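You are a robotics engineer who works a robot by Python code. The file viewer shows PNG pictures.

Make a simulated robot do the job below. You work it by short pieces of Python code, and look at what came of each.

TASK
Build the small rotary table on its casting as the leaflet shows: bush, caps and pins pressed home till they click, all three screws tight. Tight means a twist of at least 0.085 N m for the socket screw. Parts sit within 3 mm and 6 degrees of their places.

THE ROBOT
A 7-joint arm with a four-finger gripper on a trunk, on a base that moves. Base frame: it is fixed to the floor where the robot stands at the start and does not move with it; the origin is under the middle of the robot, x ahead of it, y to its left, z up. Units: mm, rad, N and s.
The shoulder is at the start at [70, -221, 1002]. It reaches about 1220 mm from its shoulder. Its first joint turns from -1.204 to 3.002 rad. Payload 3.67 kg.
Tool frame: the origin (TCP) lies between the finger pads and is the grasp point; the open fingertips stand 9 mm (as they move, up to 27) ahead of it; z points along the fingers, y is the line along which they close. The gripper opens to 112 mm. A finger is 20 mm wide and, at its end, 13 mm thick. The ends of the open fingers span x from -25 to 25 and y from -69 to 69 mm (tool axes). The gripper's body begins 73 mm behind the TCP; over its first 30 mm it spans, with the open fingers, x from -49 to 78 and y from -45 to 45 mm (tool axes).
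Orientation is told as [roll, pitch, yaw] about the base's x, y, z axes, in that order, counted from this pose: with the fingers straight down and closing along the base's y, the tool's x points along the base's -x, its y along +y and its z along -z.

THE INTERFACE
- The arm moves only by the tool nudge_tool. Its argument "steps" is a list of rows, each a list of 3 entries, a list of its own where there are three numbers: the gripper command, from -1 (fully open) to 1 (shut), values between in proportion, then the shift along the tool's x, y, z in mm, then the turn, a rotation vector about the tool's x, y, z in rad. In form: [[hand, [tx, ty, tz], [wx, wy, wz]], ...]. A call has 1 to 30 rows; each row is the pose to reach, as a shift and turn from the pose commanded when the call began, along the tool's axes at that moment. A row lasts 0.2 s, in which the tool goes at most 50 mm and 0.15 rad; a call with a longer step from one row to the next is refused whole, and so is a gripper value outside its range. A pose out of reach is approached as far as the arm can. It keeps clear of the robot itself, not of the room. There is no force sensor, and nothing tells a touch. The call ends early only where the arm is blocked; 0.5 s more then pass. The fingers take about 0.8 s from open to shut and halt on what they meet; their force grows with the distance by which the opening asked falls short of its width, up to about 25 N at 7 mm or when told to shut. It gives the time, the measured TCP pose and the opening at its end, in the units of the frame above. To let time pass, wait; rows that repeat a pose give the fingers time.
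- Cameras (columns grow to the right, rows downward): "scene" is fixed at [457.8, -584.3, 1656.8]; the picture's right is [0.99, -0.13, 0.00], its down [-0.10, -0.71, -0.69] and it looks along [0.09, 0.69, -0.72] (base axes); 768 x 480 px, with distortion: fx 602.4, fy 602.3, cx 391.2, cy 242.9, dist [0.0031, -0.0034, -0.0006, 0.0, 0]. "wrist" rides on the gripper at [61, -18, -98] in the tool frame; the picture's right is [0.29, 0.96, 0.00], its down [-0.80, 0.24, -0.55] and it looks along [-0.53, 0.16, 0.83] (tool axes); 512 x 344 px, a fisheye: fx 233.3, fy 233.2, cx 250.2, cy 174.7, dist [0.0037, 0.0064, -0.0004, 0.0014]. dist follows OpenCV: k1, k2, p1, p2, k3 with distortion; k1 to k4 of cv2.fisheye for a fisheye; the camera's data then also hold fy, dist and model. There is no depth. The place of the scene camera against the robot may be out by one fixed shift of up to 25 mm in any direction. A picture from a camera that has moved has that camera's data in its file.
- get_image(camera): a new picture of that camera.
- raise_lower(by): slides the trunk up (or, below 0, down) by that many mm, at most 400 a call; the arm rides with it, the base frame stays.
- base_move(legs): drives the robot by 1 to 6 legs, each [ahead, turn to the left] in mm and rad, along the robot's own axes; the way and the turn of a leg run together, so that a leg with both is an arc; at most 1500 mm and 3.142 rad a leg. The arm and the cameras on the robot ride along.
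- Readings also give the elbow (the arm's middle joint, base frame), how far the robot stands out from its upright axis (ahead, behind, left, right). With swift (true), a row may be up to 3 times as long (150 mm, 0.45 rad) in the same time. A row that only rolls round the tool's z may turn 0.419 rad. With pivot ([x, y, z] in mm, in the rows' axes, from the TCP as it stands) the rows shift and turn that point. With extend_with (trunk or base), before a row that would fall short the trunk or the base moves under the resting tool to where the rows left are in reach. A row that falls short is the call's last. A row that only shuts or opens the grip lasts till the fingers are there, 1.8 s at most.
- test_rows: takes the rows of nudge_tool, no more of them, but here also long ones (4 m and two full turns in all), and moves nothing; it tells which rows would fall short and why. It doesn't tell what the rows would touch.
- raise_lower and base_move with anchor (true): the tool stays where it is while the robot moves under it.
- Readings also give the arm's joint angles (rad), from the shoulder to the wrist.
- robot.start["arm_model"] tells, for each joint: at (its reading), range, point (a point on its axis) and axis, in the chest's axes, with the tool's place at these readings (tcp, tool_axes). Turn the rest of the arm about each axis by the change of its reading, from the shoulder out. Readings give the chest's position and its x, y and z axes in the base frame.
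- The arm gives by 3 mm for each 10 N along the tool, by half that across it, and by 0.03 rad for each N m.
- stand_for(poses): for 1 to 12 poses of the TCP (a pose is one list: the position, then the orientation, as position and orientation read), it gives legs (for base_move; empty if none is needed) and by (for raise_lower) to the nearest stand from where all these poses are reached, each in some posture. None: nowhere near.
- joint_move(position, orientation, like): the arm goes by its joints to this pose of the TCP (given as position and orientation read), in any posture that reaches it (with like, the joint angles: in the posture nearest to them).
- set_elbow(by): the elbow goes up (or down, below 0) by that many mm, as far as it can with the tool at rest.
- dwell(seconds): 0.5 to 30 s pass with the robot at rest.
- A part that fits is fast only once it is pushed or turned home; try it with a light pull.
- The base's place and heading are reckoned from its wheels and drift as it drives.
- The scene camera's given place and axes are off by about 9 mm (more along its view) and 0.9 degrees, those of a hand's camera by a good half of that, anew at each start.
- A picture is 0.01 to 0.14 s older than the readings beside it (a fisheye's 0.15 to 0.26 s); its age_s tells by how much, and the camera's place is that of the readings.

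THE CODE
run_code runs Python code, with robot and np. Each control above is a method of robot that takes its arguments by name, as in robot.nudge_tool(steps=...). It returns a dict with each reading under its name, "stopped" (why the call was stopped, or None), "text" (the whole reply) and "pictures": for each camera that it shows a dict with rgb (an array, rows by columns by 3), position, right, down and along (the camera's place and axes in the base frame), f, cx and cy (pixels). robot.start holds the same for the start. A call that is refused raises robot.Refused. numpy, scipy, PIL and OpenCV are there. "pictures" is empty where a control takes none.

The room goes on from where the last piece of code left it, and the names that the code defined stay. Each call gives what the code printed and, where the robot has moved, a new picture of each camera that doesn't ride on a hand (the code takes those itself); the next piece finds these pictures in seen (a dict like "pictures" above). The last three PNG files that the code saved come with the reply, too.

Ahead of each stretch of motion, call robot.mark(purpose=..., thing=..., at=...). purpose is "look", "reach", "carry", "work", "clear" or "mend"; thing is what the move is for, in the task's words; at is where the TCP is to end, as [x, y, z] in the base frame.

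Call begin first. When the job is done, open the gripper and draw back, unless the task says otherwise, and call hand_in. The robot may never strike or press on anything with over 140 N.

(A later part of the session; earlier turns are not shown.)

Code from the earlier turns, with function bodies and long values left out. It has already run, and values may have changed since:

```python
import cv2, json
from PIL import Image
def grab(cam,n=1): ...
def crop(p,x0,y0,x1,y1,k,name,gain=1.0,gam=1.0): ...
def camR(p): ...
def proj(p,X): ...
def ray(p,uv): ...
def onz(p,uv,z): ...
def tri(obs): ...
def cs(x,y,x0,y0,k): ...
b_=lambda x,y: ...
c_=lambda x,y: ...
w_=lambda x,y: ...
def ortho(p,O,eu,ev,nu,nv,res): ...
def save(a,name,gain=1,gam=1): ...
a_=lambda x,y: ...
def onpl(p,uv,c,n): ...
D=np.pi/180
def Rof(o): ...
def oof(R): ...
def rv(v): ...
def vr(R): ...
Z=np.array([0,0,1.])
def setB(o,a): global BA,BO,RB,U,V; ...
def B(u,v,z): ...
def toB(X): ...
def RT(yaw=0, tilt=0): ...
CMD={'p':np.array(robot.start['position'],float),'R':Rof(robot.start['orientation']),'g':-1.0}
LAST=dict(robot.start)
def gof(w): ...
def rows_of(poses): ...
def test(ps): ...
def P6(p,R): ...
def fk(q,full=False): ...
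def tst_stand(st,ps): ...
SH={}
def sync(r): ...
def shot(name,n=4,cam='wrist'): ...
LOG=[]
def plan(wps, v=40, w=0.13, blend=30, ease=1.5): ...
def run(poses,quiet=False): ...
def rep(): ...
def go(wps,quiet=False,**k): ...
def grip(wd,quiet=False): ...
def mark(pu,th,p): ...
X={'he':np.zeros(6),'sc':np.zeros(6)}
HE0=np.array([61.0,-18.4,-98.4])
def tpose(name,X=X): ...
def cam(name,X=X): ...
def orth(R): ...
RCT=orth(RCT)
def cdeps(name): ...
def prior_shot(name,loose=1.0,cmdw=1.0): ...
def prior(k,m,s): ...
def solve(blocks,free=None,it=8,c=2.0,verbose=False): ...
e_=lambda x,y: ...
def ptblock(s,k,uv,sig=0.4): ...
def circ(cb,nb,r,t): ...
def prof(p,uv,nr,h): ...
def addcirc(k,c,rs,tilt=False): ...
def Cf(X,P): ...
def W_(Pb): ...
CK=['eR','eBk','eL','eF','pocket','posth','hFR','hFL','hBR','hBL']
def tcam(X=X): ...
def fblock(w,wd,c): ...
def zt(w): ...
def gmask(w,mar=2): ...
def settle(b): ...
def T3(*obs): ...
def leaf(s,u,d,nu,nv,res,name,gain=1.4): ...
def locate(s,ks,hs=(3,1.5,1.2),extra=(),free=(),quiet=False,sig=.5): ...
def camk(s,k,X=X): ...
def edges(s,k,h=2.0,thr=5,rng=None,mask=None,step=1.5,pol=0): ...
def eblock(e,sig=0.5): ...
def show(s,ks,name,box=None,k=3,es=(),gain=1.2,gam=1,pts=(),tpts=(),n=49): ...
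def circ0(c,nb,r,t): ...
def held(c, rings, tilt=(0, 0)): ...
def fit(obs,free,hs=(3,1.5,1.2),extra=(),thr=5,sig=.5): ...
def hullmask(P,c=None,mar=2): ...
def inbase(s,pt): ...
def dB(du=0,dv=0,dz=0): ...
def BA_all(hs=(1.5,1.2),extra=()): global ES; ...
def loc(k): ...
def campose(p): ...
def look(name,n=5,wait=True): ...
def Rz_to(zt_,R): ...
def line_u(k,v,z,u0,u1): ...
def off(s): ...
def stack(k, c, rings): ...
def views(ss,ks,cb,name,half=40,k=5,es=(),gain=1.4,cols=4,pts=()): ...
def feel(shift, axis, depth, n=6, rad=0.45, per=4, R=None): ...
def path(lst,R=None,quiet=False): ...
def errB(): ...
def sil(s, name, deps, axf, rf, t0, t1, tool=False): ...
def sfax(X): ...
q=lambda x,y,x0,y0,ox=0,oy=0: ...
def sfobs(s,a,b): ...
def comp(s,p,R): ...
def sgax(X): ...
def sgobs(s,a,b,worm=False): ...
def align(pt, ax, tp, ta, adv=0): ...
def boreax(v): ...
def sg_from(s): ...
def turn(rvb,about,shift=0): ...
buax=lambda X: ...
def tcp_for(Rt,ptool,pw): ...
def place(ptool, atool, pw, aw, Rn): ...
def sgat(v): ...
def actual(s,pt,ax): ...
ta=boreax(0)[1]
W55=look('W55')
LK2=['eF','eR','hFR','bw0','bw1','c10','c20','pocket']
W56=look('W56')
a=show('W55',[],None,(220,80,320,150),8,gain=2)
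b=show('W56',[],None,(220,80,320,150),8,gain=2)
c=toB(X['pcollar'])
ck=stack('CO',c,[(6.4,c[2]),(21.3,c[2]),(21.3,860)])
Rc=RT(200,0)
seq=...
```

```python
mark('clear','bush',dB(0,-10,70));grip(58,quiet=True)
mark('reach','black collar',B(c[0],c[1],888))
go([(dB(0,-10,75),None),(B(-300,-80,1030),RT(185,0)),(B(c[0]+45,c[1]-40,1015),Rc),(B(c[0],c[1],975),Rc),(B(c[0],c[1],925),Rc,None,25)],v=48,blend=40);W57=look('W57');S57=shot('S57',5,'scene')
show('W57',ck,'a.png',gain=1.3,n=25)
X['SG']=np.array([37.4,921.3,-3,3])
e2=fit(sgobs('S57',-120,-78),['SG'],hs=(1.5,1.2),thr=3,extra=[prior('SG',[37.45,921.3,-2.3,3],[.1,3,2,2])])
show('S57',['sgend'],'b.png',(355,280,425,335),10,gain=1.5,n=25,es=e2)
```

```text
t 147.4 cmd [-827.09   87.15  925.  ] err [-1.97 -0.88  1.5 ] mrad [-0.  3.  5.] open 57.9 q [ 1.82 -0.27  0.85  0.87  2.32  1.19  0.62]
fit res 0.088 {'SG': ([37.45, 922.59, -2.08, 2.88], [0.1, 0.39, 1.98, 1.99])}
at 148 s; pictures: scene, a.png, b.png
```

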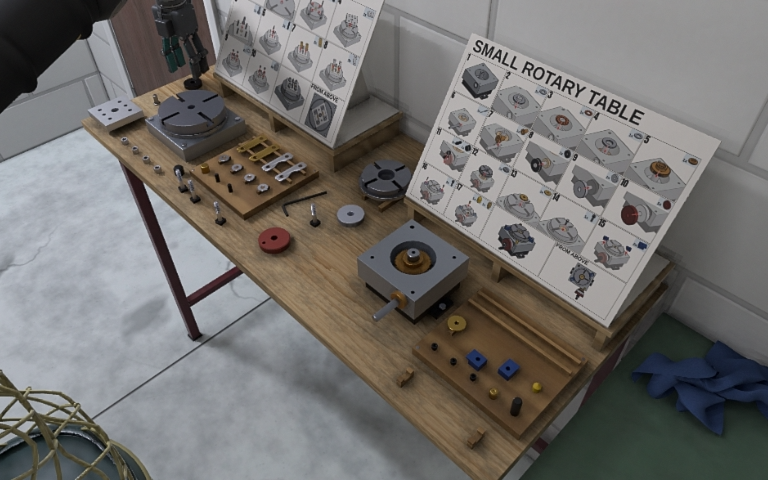

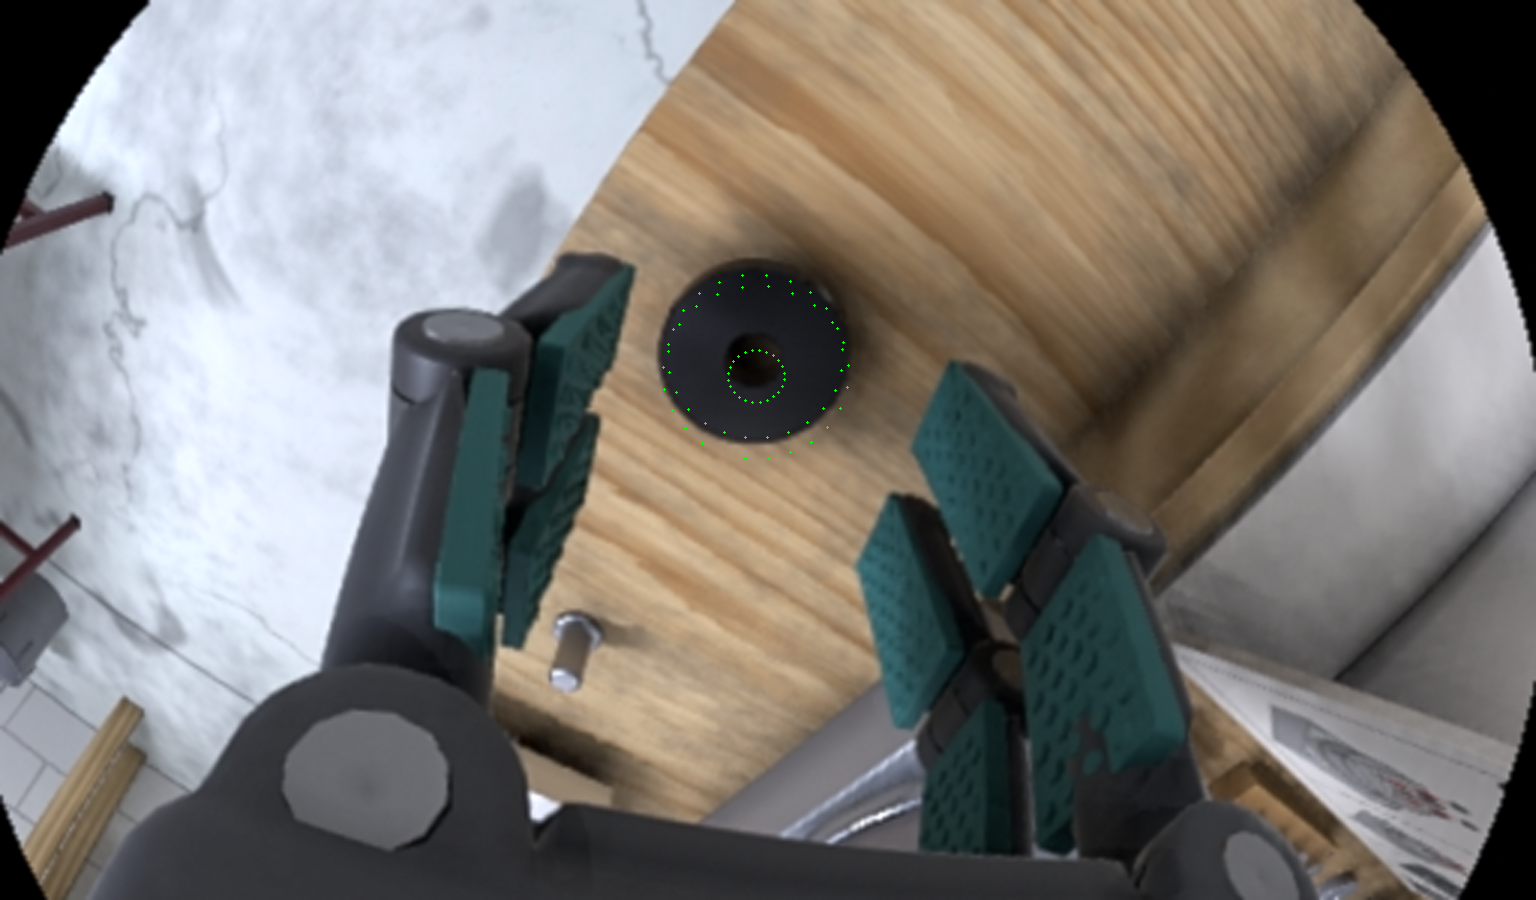

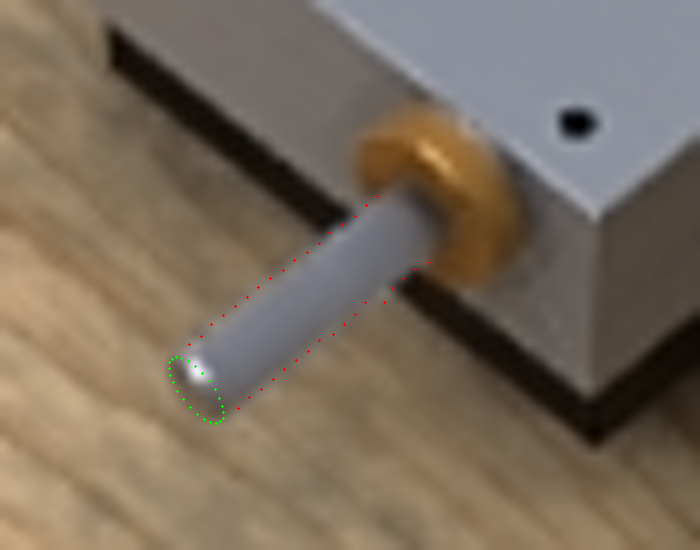

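```python
def halves(s,cb,wid=1.45):
    d=toB(cam(s)['position'])[:2]-np.asarray(cb)[:2];a=np.arctan2(d[1],d[0]);return (a-wid,a+wid),(a+np.pi-wid,a+np.pi+wid)
X['CO']=toB(onz(cam('W57'),w_(754,360),870))[:2];X['CO_0'][:]=[6.5,870];X['CO_1'][:]=[21.7,870];X['CO_2'][:]=[21.7,860]
near,far=halves('W57',X['CO'])
pr=[prior('CO_2',[21.7,860],[2,.5]),(['CO_0','CO_1','CO_2'],lambda X:np.array([X['CO_0'][1]-X['CO_1'][1],X['CO_1'][0]-X['CO_2'][0]])/.05,False),prior('CO_1',[21.7,869.7],[2,1])]
es=fit([('W57','CO_1',far),('W57','CO_2',near),('W57','CO_0')],['CO']+ck,hs=(2,1.2),thr=2.5,extra=pr)
pg=B(*X['CO'],861.5+26.6)
p,R=comp('W57',pg,Rc)
go([(p+Z*15,R),(p,R)],v=15,blend=5);W58=look('W58')
near,far=halves('W58',X['CO'])
es=fit([('W58','CO_1',far),('W58','CO_2',near),('W58','CO_0'),('W57','CO_1',far),('W57','CO_2',near),('W57','CO_0')],['CO','TW58']+ck,hs=(3,2,1.2),thr=2.5,extra=pr+[W58['prior']])
print(toB(tpose('W58')[0]))
show('W58',ck,'a.png',(150,70,350,210),5,gain=2,n=25,es=es)
```

```text
fit res 0.133 {'CO': ([-829.54, 89.55], [0.14, 0.17]), 'CO_1': ([21.89, 869.27], [0.14, 0.67]), 'CO_2': ([21.91, 860.11], [0.14, 0.47]), 'CO_0': ([6.7, 869.28], [0.11, 0.67])}
t 149.3 cmd [-829.54   89.04  887.1 ] err [-1.03  0.82  1.  ] mrad [-1.  3.  1.] open 57.9 q [ 1.77 -0.28  0.83  0.83  2.3   1.17  0.62]
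fit res 0.148 {'TW58': ([-0.6, 1.07, 0.33, 2.0, 2.68, 0.69], [0.09, 0.16, 0.26, 1.32, 1.32, 1.33]), 'CO': ([-829.64, 89.6], [0.13, 0.15]), 'CO_1': ([21.74, 869.77], [0.11, 0.55]), 'CO_2': ([21.78, 859.98], [0.11, 0.45]), 'CO_0': ([6.53, 869.81], [0.06, 0.54])}
[-830.75   89.23  887.43]
at 150 s; pictures: scene, a.png
```

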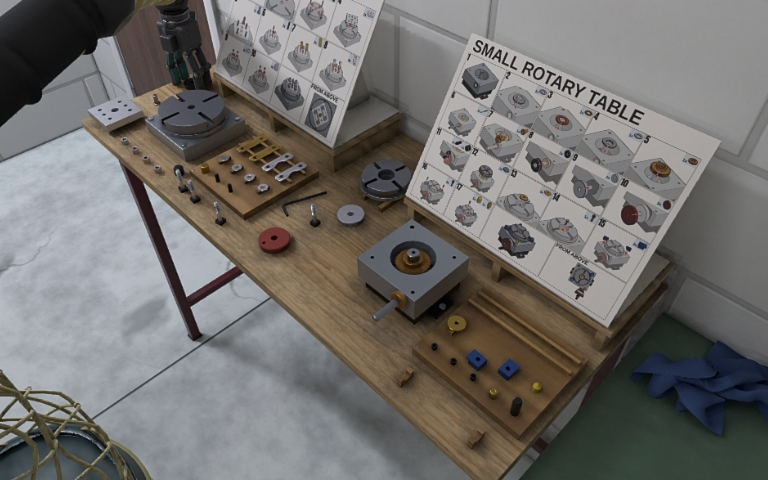

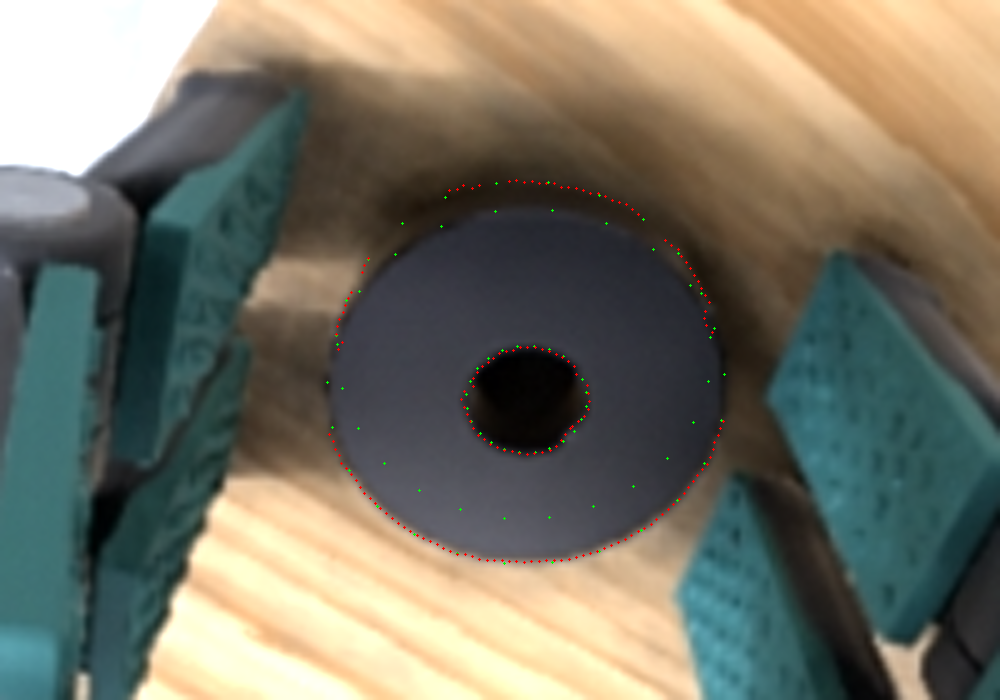

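```python
grip(33);W59=look('W59')
hk=held([0,-.3,17.7],[(6.53,0),(21.74,0),(21.74,9.8)])
W59['tmask']=gmask(41,1)
# the camera is at tool angle about -0.32 rad
NEAR=(-.32-1.3,-.32+1.3);FAR=(-.32+np.pi-1.3,-.32+np.pi+1.3)
es=fit([('W59','H0'),('W59','H1',FAR),('W59','H1',NEAR),('W59','H2',NEAR)],['H'],hs=(1.5,1.2),thr=2.5)
X['SG']=np.array([37.45,921.6,-2.3,2]);ca=X['C'][3]/1000/D
Rh=RT(180+ca,-90)
pw,aw=sgat(-131);p1,R1=place(X['H']+Z*9.8,Z,pw,aw,Rh)
cc=toB(CMD['p'])
wp=[(B(cc[0],cc[1],1000),Rc,None,30),(B(-600,-30,1030),RT(190,0)),(B(-250,-120,1020),RT(180,-15)),(B(10,-175,965),RT(180,-60)),(p1-V*22,R1),(p1,R1,None,10)]
print(test([w[:2] for w in wp]))
mark('carry','black collar',p1+V*58)
go(wp,v=48,w=.14,blend=40);W60=look('W60');S60=shot('S60',5,'scene')
show('W60',CK+hk,'a.png',gain=1.4,n=25);show('S60',['sgend'],'b.png',(315,270,425,360),8,gain=1.6,n=25)
```

```text
t 150.5 cmd [-829.54   89.04  887.1 ] err [-1.31  0.78  0.9 ] mrad [-1.  3.  1.] open 41.6 q [ 1.77 -0.28  0.83  0.83  2.3   1.17  0.62]
fit res 0.181 {'H': ([0.13, -0.38, 17.43], [0.13, 0.07, 0.24])}
every row is in reach
t 157.9 cmd [  37.97 -158.23  921.36] err [-0.09  1.44 -0.16] mrad [2. 0. 3.] open 32.9 q [ 2.68  1.19 -0.61  2.24 -1.02  1.32  2.69]
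at 158 s; pictures: scene, a.png, b.png
```

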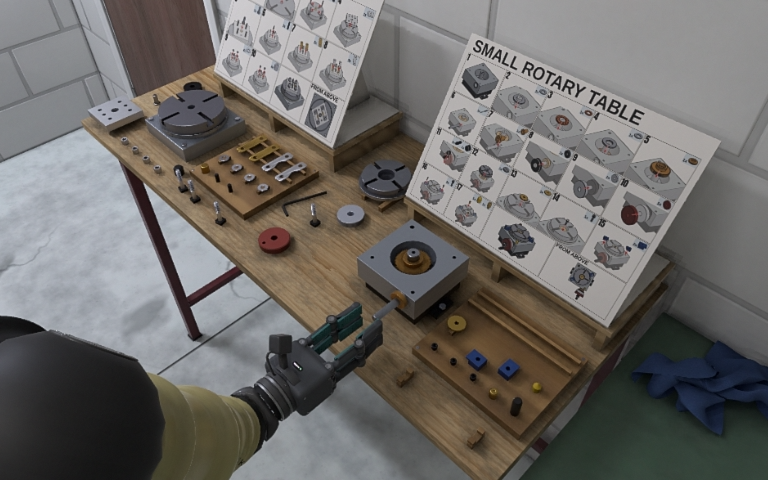

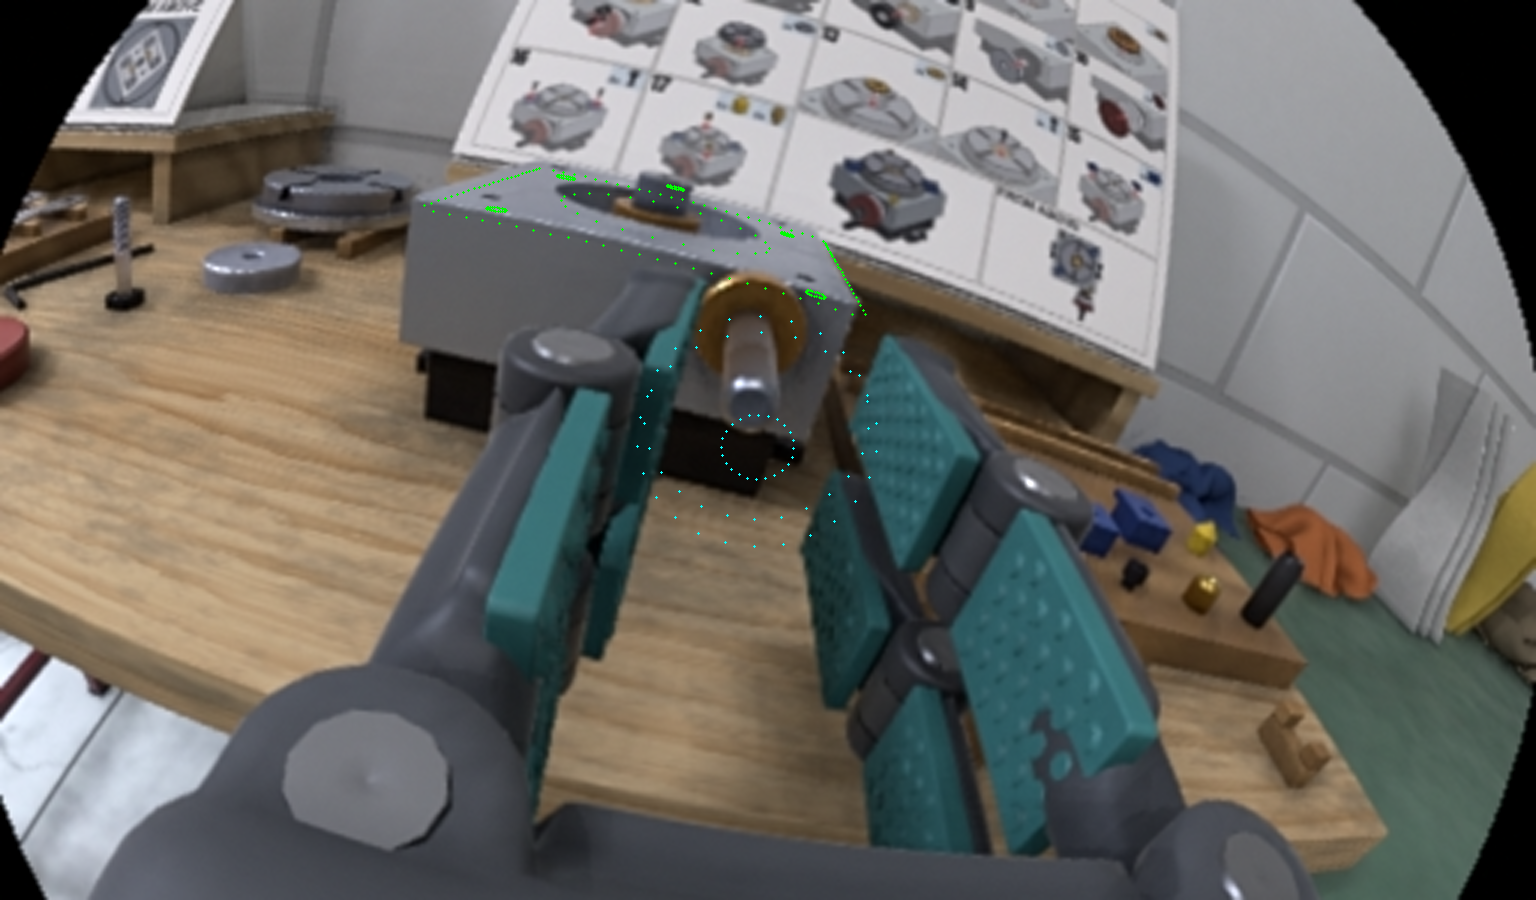

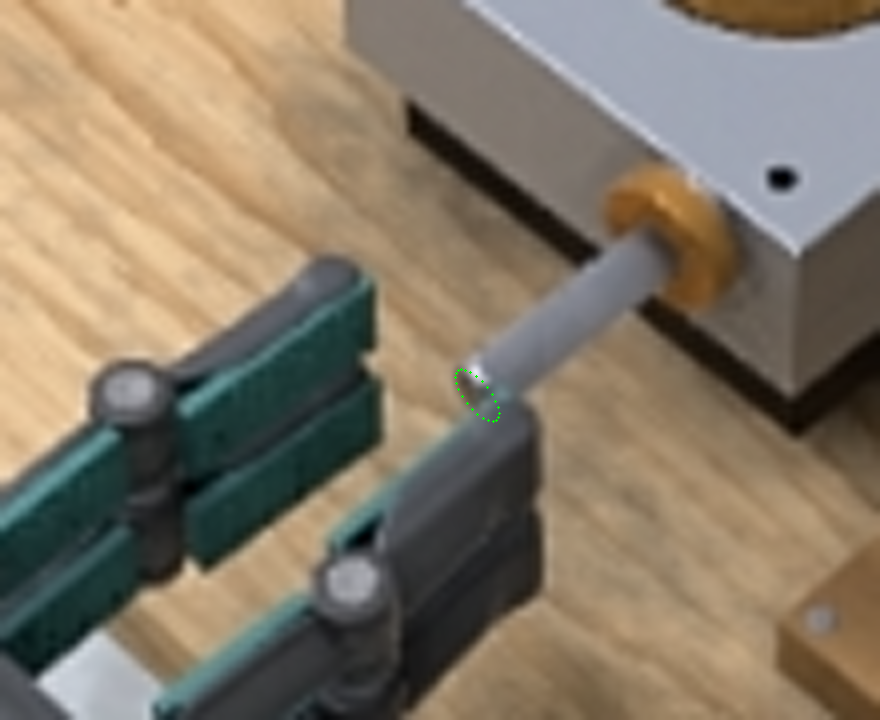

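```python
print(LAST['text'])
for l in LOG[-3:]: print(toB(l[0]),toB(l[2]),l[4],l[5])
a=show('S1',[],None,(140,50,260,130),6,gain=1.4);b=show('S60',[],None,(140,50,260,130),6,gain=1.4);Image.fromarray(np.hstack([a,b])).save('a.png')
d=np.abs(S60['rgb']-S57['rgb']*np.median(S60['rgb'])/np.median(S57['rgb'])).max(2);Image.fromarray(np.clip(d*4,0,255).astype(np.uint8)).resize((1152,720)).save('b.png')
W60['hmask']=gmask(33,0)
X['TW60']=np.zeros(6)
pk={'hFR':w_(805,278),'hFL':w_(491,197),'hBL':w_(561,168),'dial':w_(252,256),'table':w_(336,176)}
bl=[(['TW60'],lambda X,k=k,uv=uv:(proj(cam('W60',X),X['p'+k])[0]-uv)/.5,True) for k,uv in pk.items()]
solve(bl+[prior('TW60',np.zeros(6),[5,5,5,20,20,20])],it=10);print(X['TW60'][:3]@RB,X['TW60'][3:]@RB,[b[1](X) for b in bl],campose(W60))
```

```text
t: 158.4
position: [490.8, -40.6, 923.2]
orientation: [2.999, 1.565, 0.525]
opening: 32.9
joint angles: [2.679, 1.183, -0.607, 2.241, -1.023, 1.318, 2.684]
elbow: [312.2, -406.0, 1347.9]
trunk travel left (down, up): [-650.0, 190.0]
robot x, y, heading: [-295.6, -2.6, 0.744]
stands out: [580.0, 280.0, 300.0, 802.0]
chest position: [-296.4, 1.1, 1201.9]
chest axes: [[0.7364, 0.6765, -0.0001], [-0.6765, 0.7364, -0.0001], [0.0, 0.0002, 1.0]]
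[-829.54   89.04  887.1 ] [-830.57   89.86  888.1 ] 57.9 [ 1.77 -0.28  0.83  0.83  2.3   1.17  0.62]
[-829.54   89.04  887.1 ] [-830.85   89.83  888.  ] 41.6 [ 1.77 -0.28  0.83  0.83  2.3   1.17  0.62]
[  37.97 -158.23  921.36] [  37.87 -156.8   921.2 ] 32.9 [ 2.68  1.19 -0.61  2.24 -1.02  1.32  2.69]
[ 0.05 -1.18  0.1 ] [-4.15  1.43 -6.93] [array([-0.07,  0.22]), array([0.38, 0.21]), array([-0.44, -1.15]), array([-0.94, -0.33]), array([1.34, 1.01])] [0.08 1.14 0.95]
at 158 s; pictures: a.png, b.png
```

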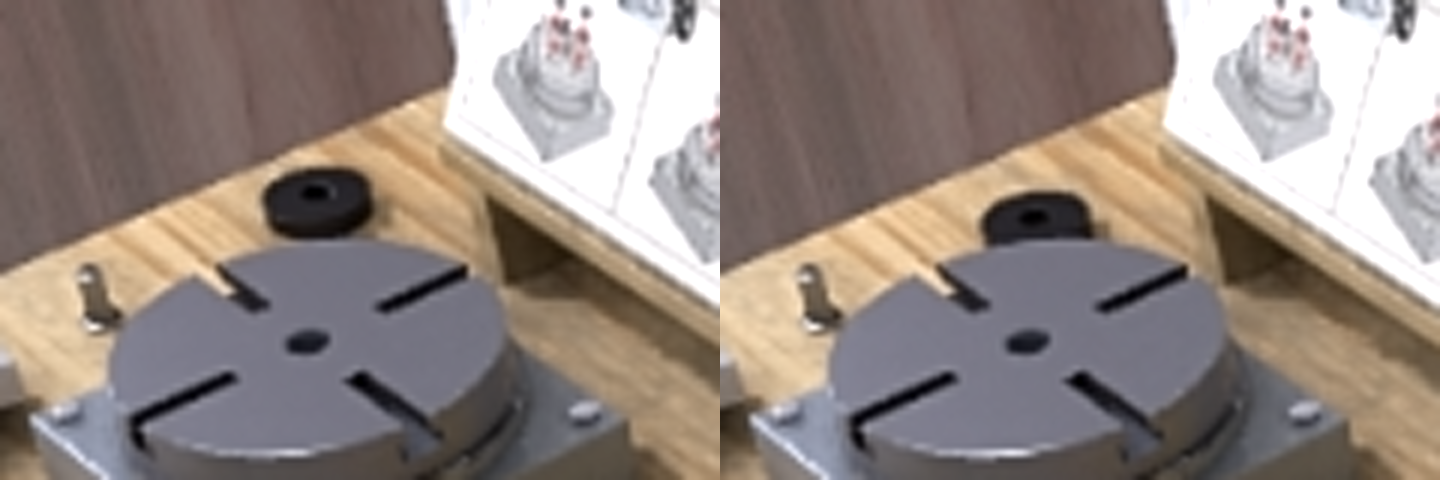

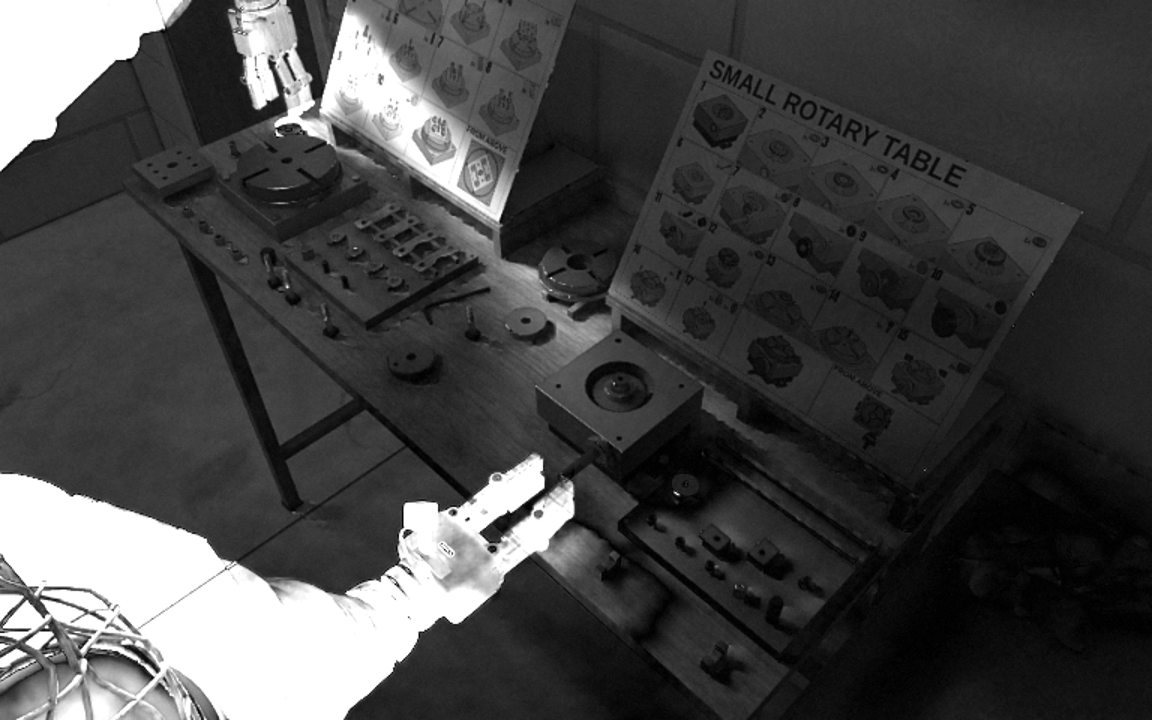

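```python
def prior_shot(name,loose=1.0,cmdw=1.0):
    p=SH[name];R2=orth(camR(p))@RCT.T;t2=p['position']-R2@HE0;gl=abs(p['Rt'][2,0])>.97
    X.setdefault('T'+name,np.r_[((p['tcp']+t2)/2-p['cmd'][0])*.7,700*vr(R2@p['cmd'][1].T)])
    def f(X):
        t,R=tpose(name,X);d=X['T'+name]
        return np.r_[(t-p['tcp'])/.8,vr(R@p['Rt'].T)/(1 if gl else .002),(t-t2)/.8,vr(R@R2.T)/.002,cmdw*d[:3]/1.5,cmdw*d[3:]/5]/loose
    return (['T'+name],f,False)
W60['prior']=prior_shot('W60')
c=toB(onz(cam('S60'),cs(314,217,140,50,6),869.8));c0=toB(onz(cam('S1'),cs(317,193,140,50,6),869.8));c=c-c0+np.r_[X['CO'],869.8];print(c,c0)
show('W59',hk,'b.png',(150,70,350,210),5,gain=2,n=25)
wp=[(CMD['p']-V*25+Z*10,Rh,58),(B(0,-175,975),RT(180,-55)),(B(-250,-110,1025),RT(180,-12)),(B(c[0]+60,c[1]-40,1015),Rc),(B(c[0],c[1],975),Rc),(B(c[0],c[1],920),Rc,None,25)]
print(test([w[:2] for w in wp]))
mark('mend','black collar',B(c[0],c[1],888))
go(wp,v=48,w=.14,blend=40);W61=look('W61')
X['CO']=c[:2].copy();show('W61',ck,'a.png',gain=1.3,n=25)
```

```text
[-814.53   78.77  869.8 ] [-829.08   89.12  869.8 ]
would fall short: row 4, 5, 6 (row 4: the arm would meet the robot's body; short by 335.0 mm and 0.279 rad; another posture of the arm reaches the last pose; with extend_with the robot looks for a place from which the rows are in reach)
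t 162.7 cmd [-814.53   78.77  920.  ] err [ 381.68 -136.06  101.2 ] mrad [ 136.   22. -225.] open 58.1 q [ 2.61 -0.25  0.07  2.01  0.32 -0.46  3.02]
at 163 s; pictures: scene, b.png, a.png
```

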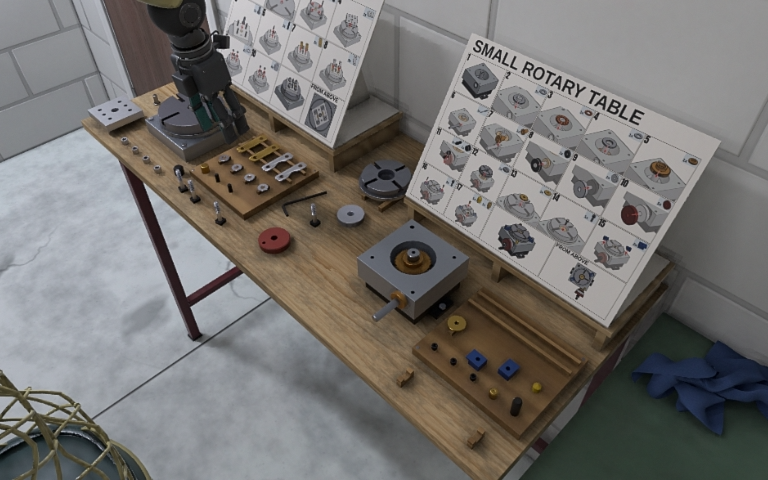

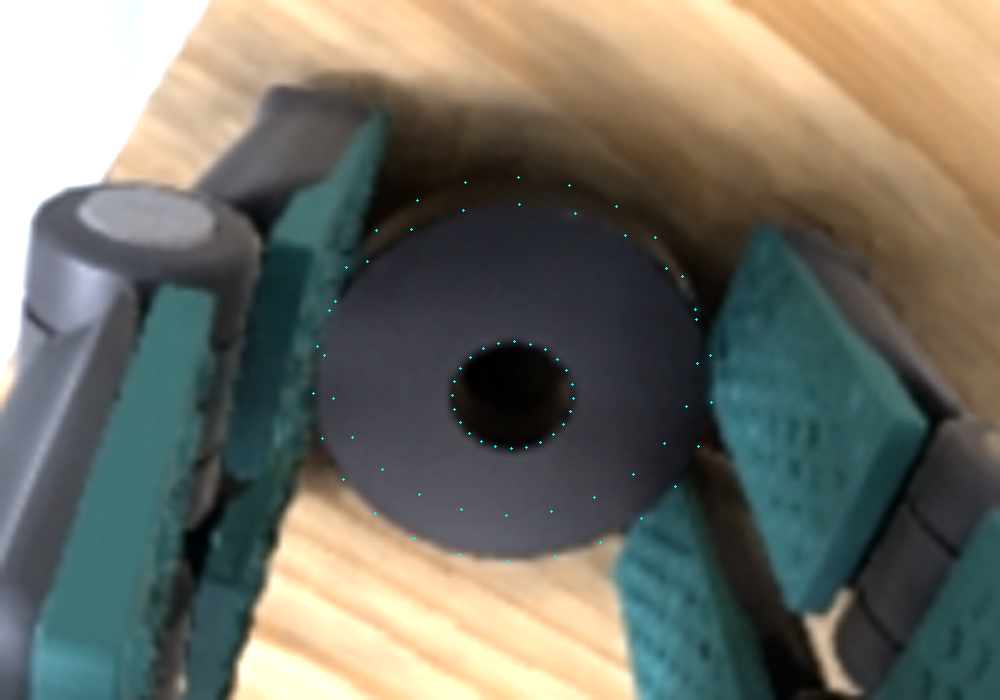

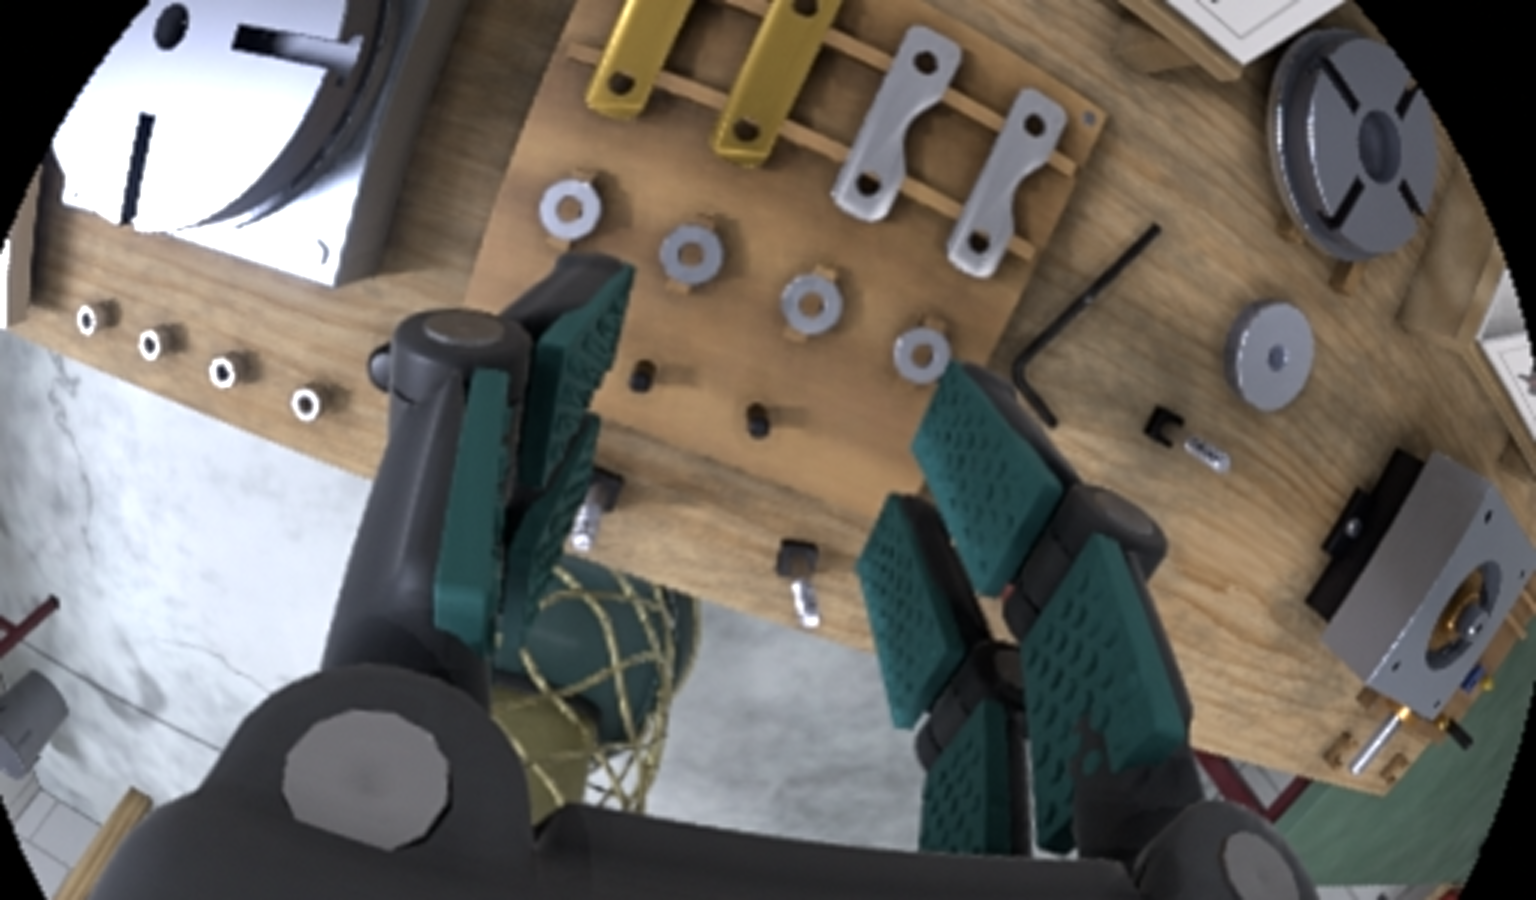

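```python
def run(poses,quiet=False):
    while poses:
        ch=poses[:30];poses=poses[30:]
        r=robot.nudge_tool(steps=rows_of(ch)); LAST.update(r)
        CMD['p'],CMD['R'],CMD['g']=ch[-1][0].copy(),ch[-1][1].copy(),ch[-1][2]
        LOG.append((CMD['p'].copy(),CMD['R'].copy(),np.array(r['position']),Rof(r['orientation']),r['opening'],np.array(r['joint angles'])))
        if r['stopped'] or 'short' in r['text'] or np.linalg.norm(np.array(r['position'])-CMD['p'])>25:
            print('STOPPED',r['text']); sync(r); raise RuntimeError('stopped')
    if not quiet: rep()
    return r
def tgo(wps,**k):
    ps=plan(wps,**k);idx=np.unique(np.linspace(0,len(ps)-1,min(len(ps),30)).round().astype(int))
    t=test([ps[i][:2] for i in idx])
    if 'every row is in reach' not in t: raise RuntimeError(t)
    return run(ps)
R2=orth(camR(W61))@RCT.T;CMD['R']=rv(vr(R2@W61['Rt'].T)/2)@W61['Rt'];CMD['p']=(W61['tcp']+W61['position']-R2@HE0)/2-RB@np.array([-.5,1,.5]);print(toB(CMD['p']))
Rc=RT(-95,0)
tgo([(B(c[0]+90,c[1]-50,1015),RT(-110,0)),(B(c[0],c[1],975),Rc),(B(c[0],c[1],920),Rc,None,25)],v=48,w=.14,blend=40);W62=look('W62')
show('W62',ck,'a.png',gain=1.3,n=25)
```

```text
[-431.86  -58.39 1020.15]
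t 166.5 cmd [-814.53   78.77  920.  ] err [-0.49  1.1   1.6 ] mrad [-2.  1.  4.] open 58.1 q [ 1.94 -0.35  0.56  0.94 -0.46 -1.06  2.5 ]
at 167 s; pictures: scene, a.png
```

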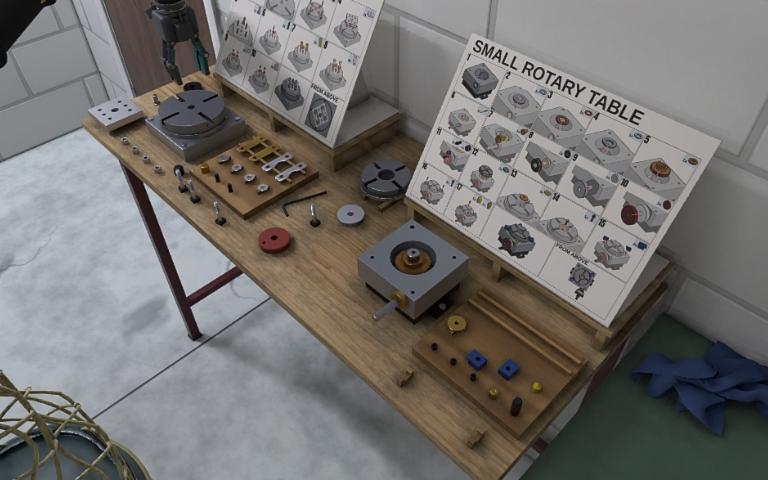

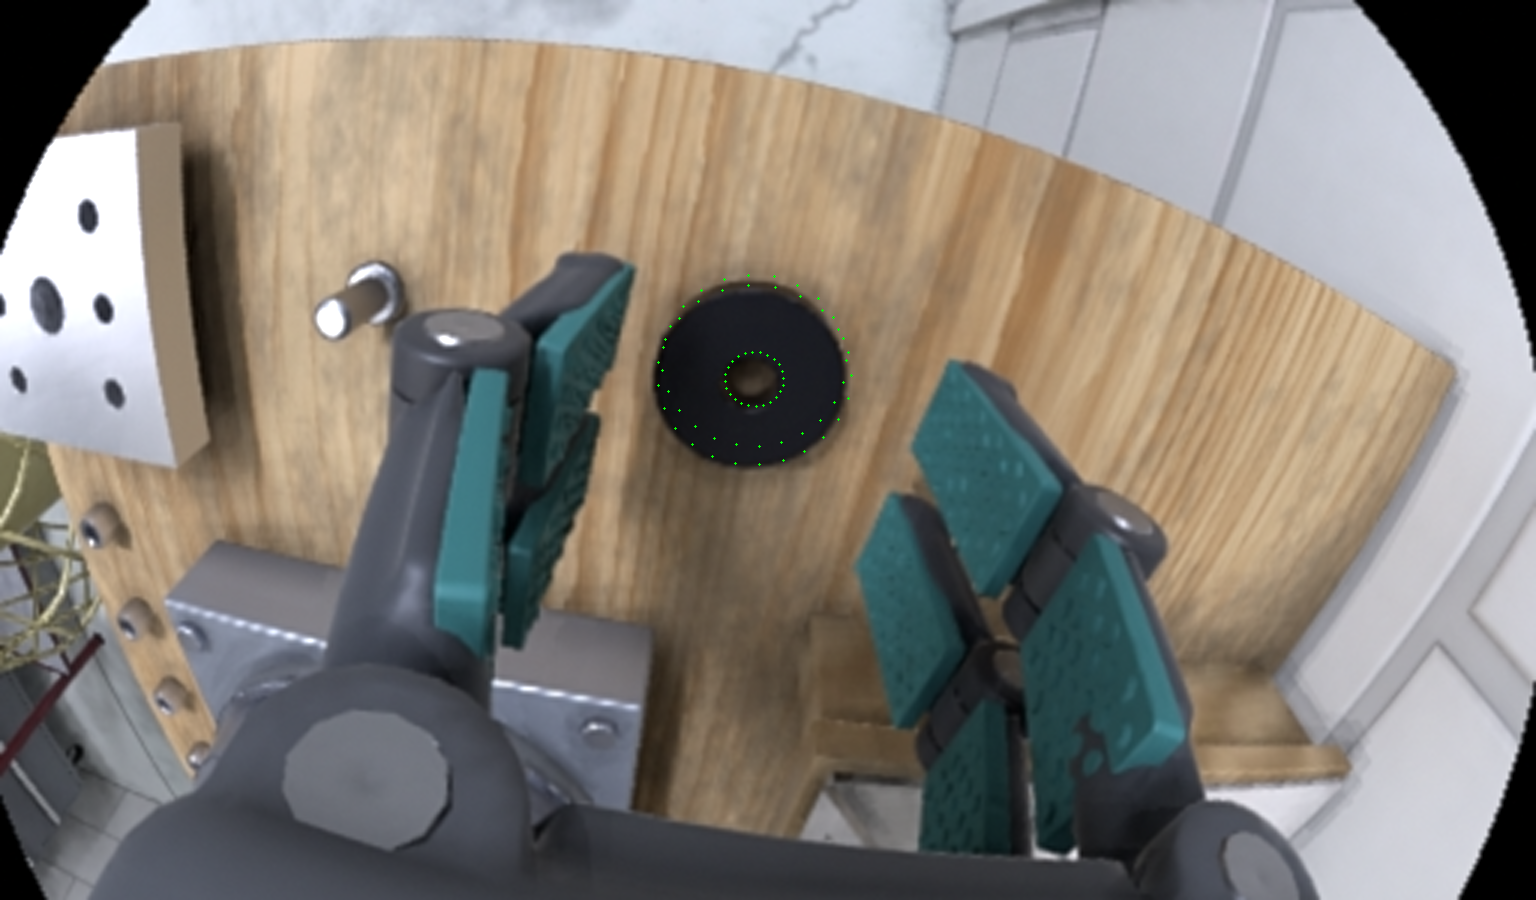

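```python
X['CO']=toB(onz(cam('W62'),w_(751,383),869.8))[:2]
near,far=halves('W62',X['CO'])
es=fit([('W62','CO_1',far),('W62','CO_1',near),('W62','CO_0')],['CO','TW62'],hs=(2,1.2),thr=2.5,extra=[W62['prior']])
pg=B(*X['CO'],861.3+26.6);p,R=comp('W62',pg,Rc)
go([(p+Z*15,R),(p,R)],v=15,blend=5);grip(0)
mark('carry','black collar',p1+V*58)
go([(dB(0,0,60),None)],v=20);W63=look('W63')
hk=held([0,-.3,17.7],[(6.53,0),(21.74,0),(21.74,9.8)]);W63['tmask']=gmask(41,1)
es=fit([('W63','H0'),('W63','H1',FAR),('W63','H1',NEAR),('W63','H2',NEAR)],['H','Hn'],hs=(2,1.2),thr=2.5)
show('W63',hk,'a.png',(150,70,350,210),5,gain=2,n=25,es=es)
```

```text
fit res 0.147 {'TW62': ([0.62, 0.61, 1.48, -1.09, 0.38, 4.48], [0.53, 0.53, 0.24, 1.35, 1.35, 1.36]), 'CO': ([-813.19, 78.09], [0.54, 0.54])}
t 168.1 cmd [-813.09   77.22  886.42] err [-2.67 -0.07  0.48] mrad [-3.  1.  8.] open 58.1 q [ 1.91 -0.36  0.54  0.93 -0.46 -1.03  2.5 ]
t 169.2 cmd [-813.09   77.22  886.42] err [-2.13  0.13  0.58] mrad [-3.  1.  8.] open 41.5 q [ 1.91 -0.36  0.54  0.94 -0.46 -1.03  2.5 ]
t 170.8 cmd [-813.09   77.22  946.42] err [-2.35  0.82  2.08] mrad [ 1. -1.  8.] open 0.0 q [ 1.98 -0.34  0.57  0.96 -0.45 -1.07  2.5 ]
fit res 0.2 {'H': ([0.04, -0.06, 18.63], [0.23, 0.15, 0.61]), 'Hn': ([-3.08, -3.22], [1.7, 2.45])}
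at 171 s; pictures: scene, a.png
```

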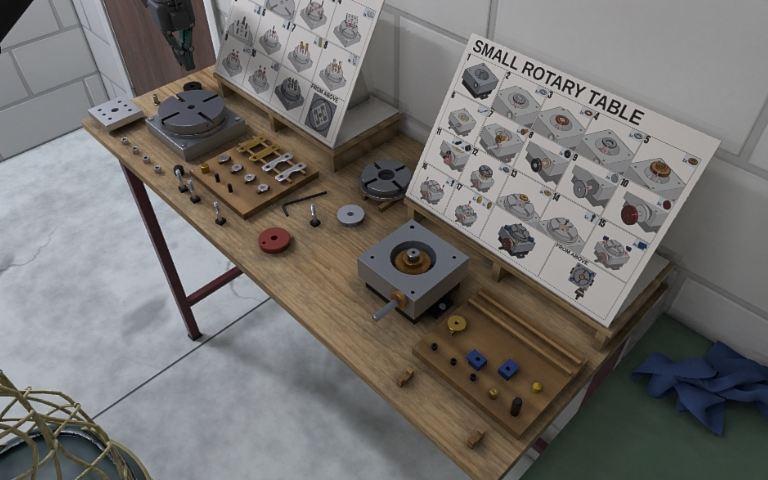

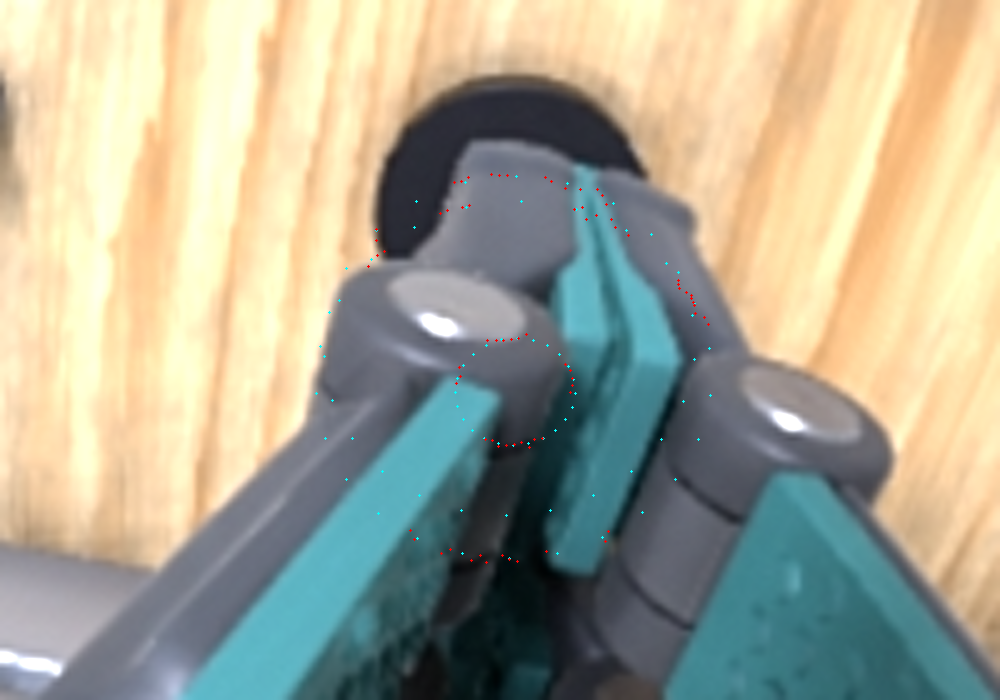

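```python
def shiftof(a,b,box):
    x0,y0,x1,y1=box;g=lambda p:cv2.GaussianBlur(p['rgb'].mean(2).astype(np.float32),(0,0),.8)-cv2.GaussianBlur(p['rgb'].mean(2).astype(np.float32),(0,0),5)
    A=g(a)[y0:y1,x0:x1];Bm=g(b)[y0:y1,x0:x1];w=np.eye(2,3,dtype=np.float32);cc,w=cv2.findTransformECC(A,Bm,w,cv2.MOTION_TRANSLATION,(3,100,1e-5),None,1);return w[:,2],cc
for box in [(150,10,230,70),(260,10,380,80),(380,60,470,150),(200,205,270,260)]: print(box,shiftof(W58,W59,box))
S63=shot('S63',6,'scene')
a=show('S60',[],None,(170,65,220,105),12,gain=1.4);b=show('S63',[],None,(170,65,220,105),12,gain=1.4);Image.fromarray(np.hstack([a,b])).save('a.png')
a=show('W58',[],None,(205,95,305,190),8,gain=1.6,gam=.6);b=show('W62',[],None,(200,80,300,175),8,gain=1.6,gam=.6);Image.fromarray(np.hstack([a,b])).save('b.png')
save(np.hstack([leaf('W60',80,170,600,500,.2,None),leaf('S1',80,170,600,500,.2,None)]),'c.png',1.3)
print(toB(onz(cam('W63'),cs(513,76,150,70,5),860)),X['CO'])
```

```text
(150, 10, 230, 70) (array([-0.74, -1.35], dtype=float32), 0.9866480666285381)
(260, 10, 380, 80) (array([-0.5 , -1.29], dtype=float32), 0.9929329523132198)
(380, 60, 470, 150) (array([-0.17, -0.98], dtype=float32), 0.9825793912411125)
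(200, 205, 270, 260) (array([ 0.25, -0.29], dtype=float32), 0.9733241619766957)
[-835.06   73.49  860.  ] [-813.19   78.09]
at 171 s; pictures: a.png, b.png, c.png
```

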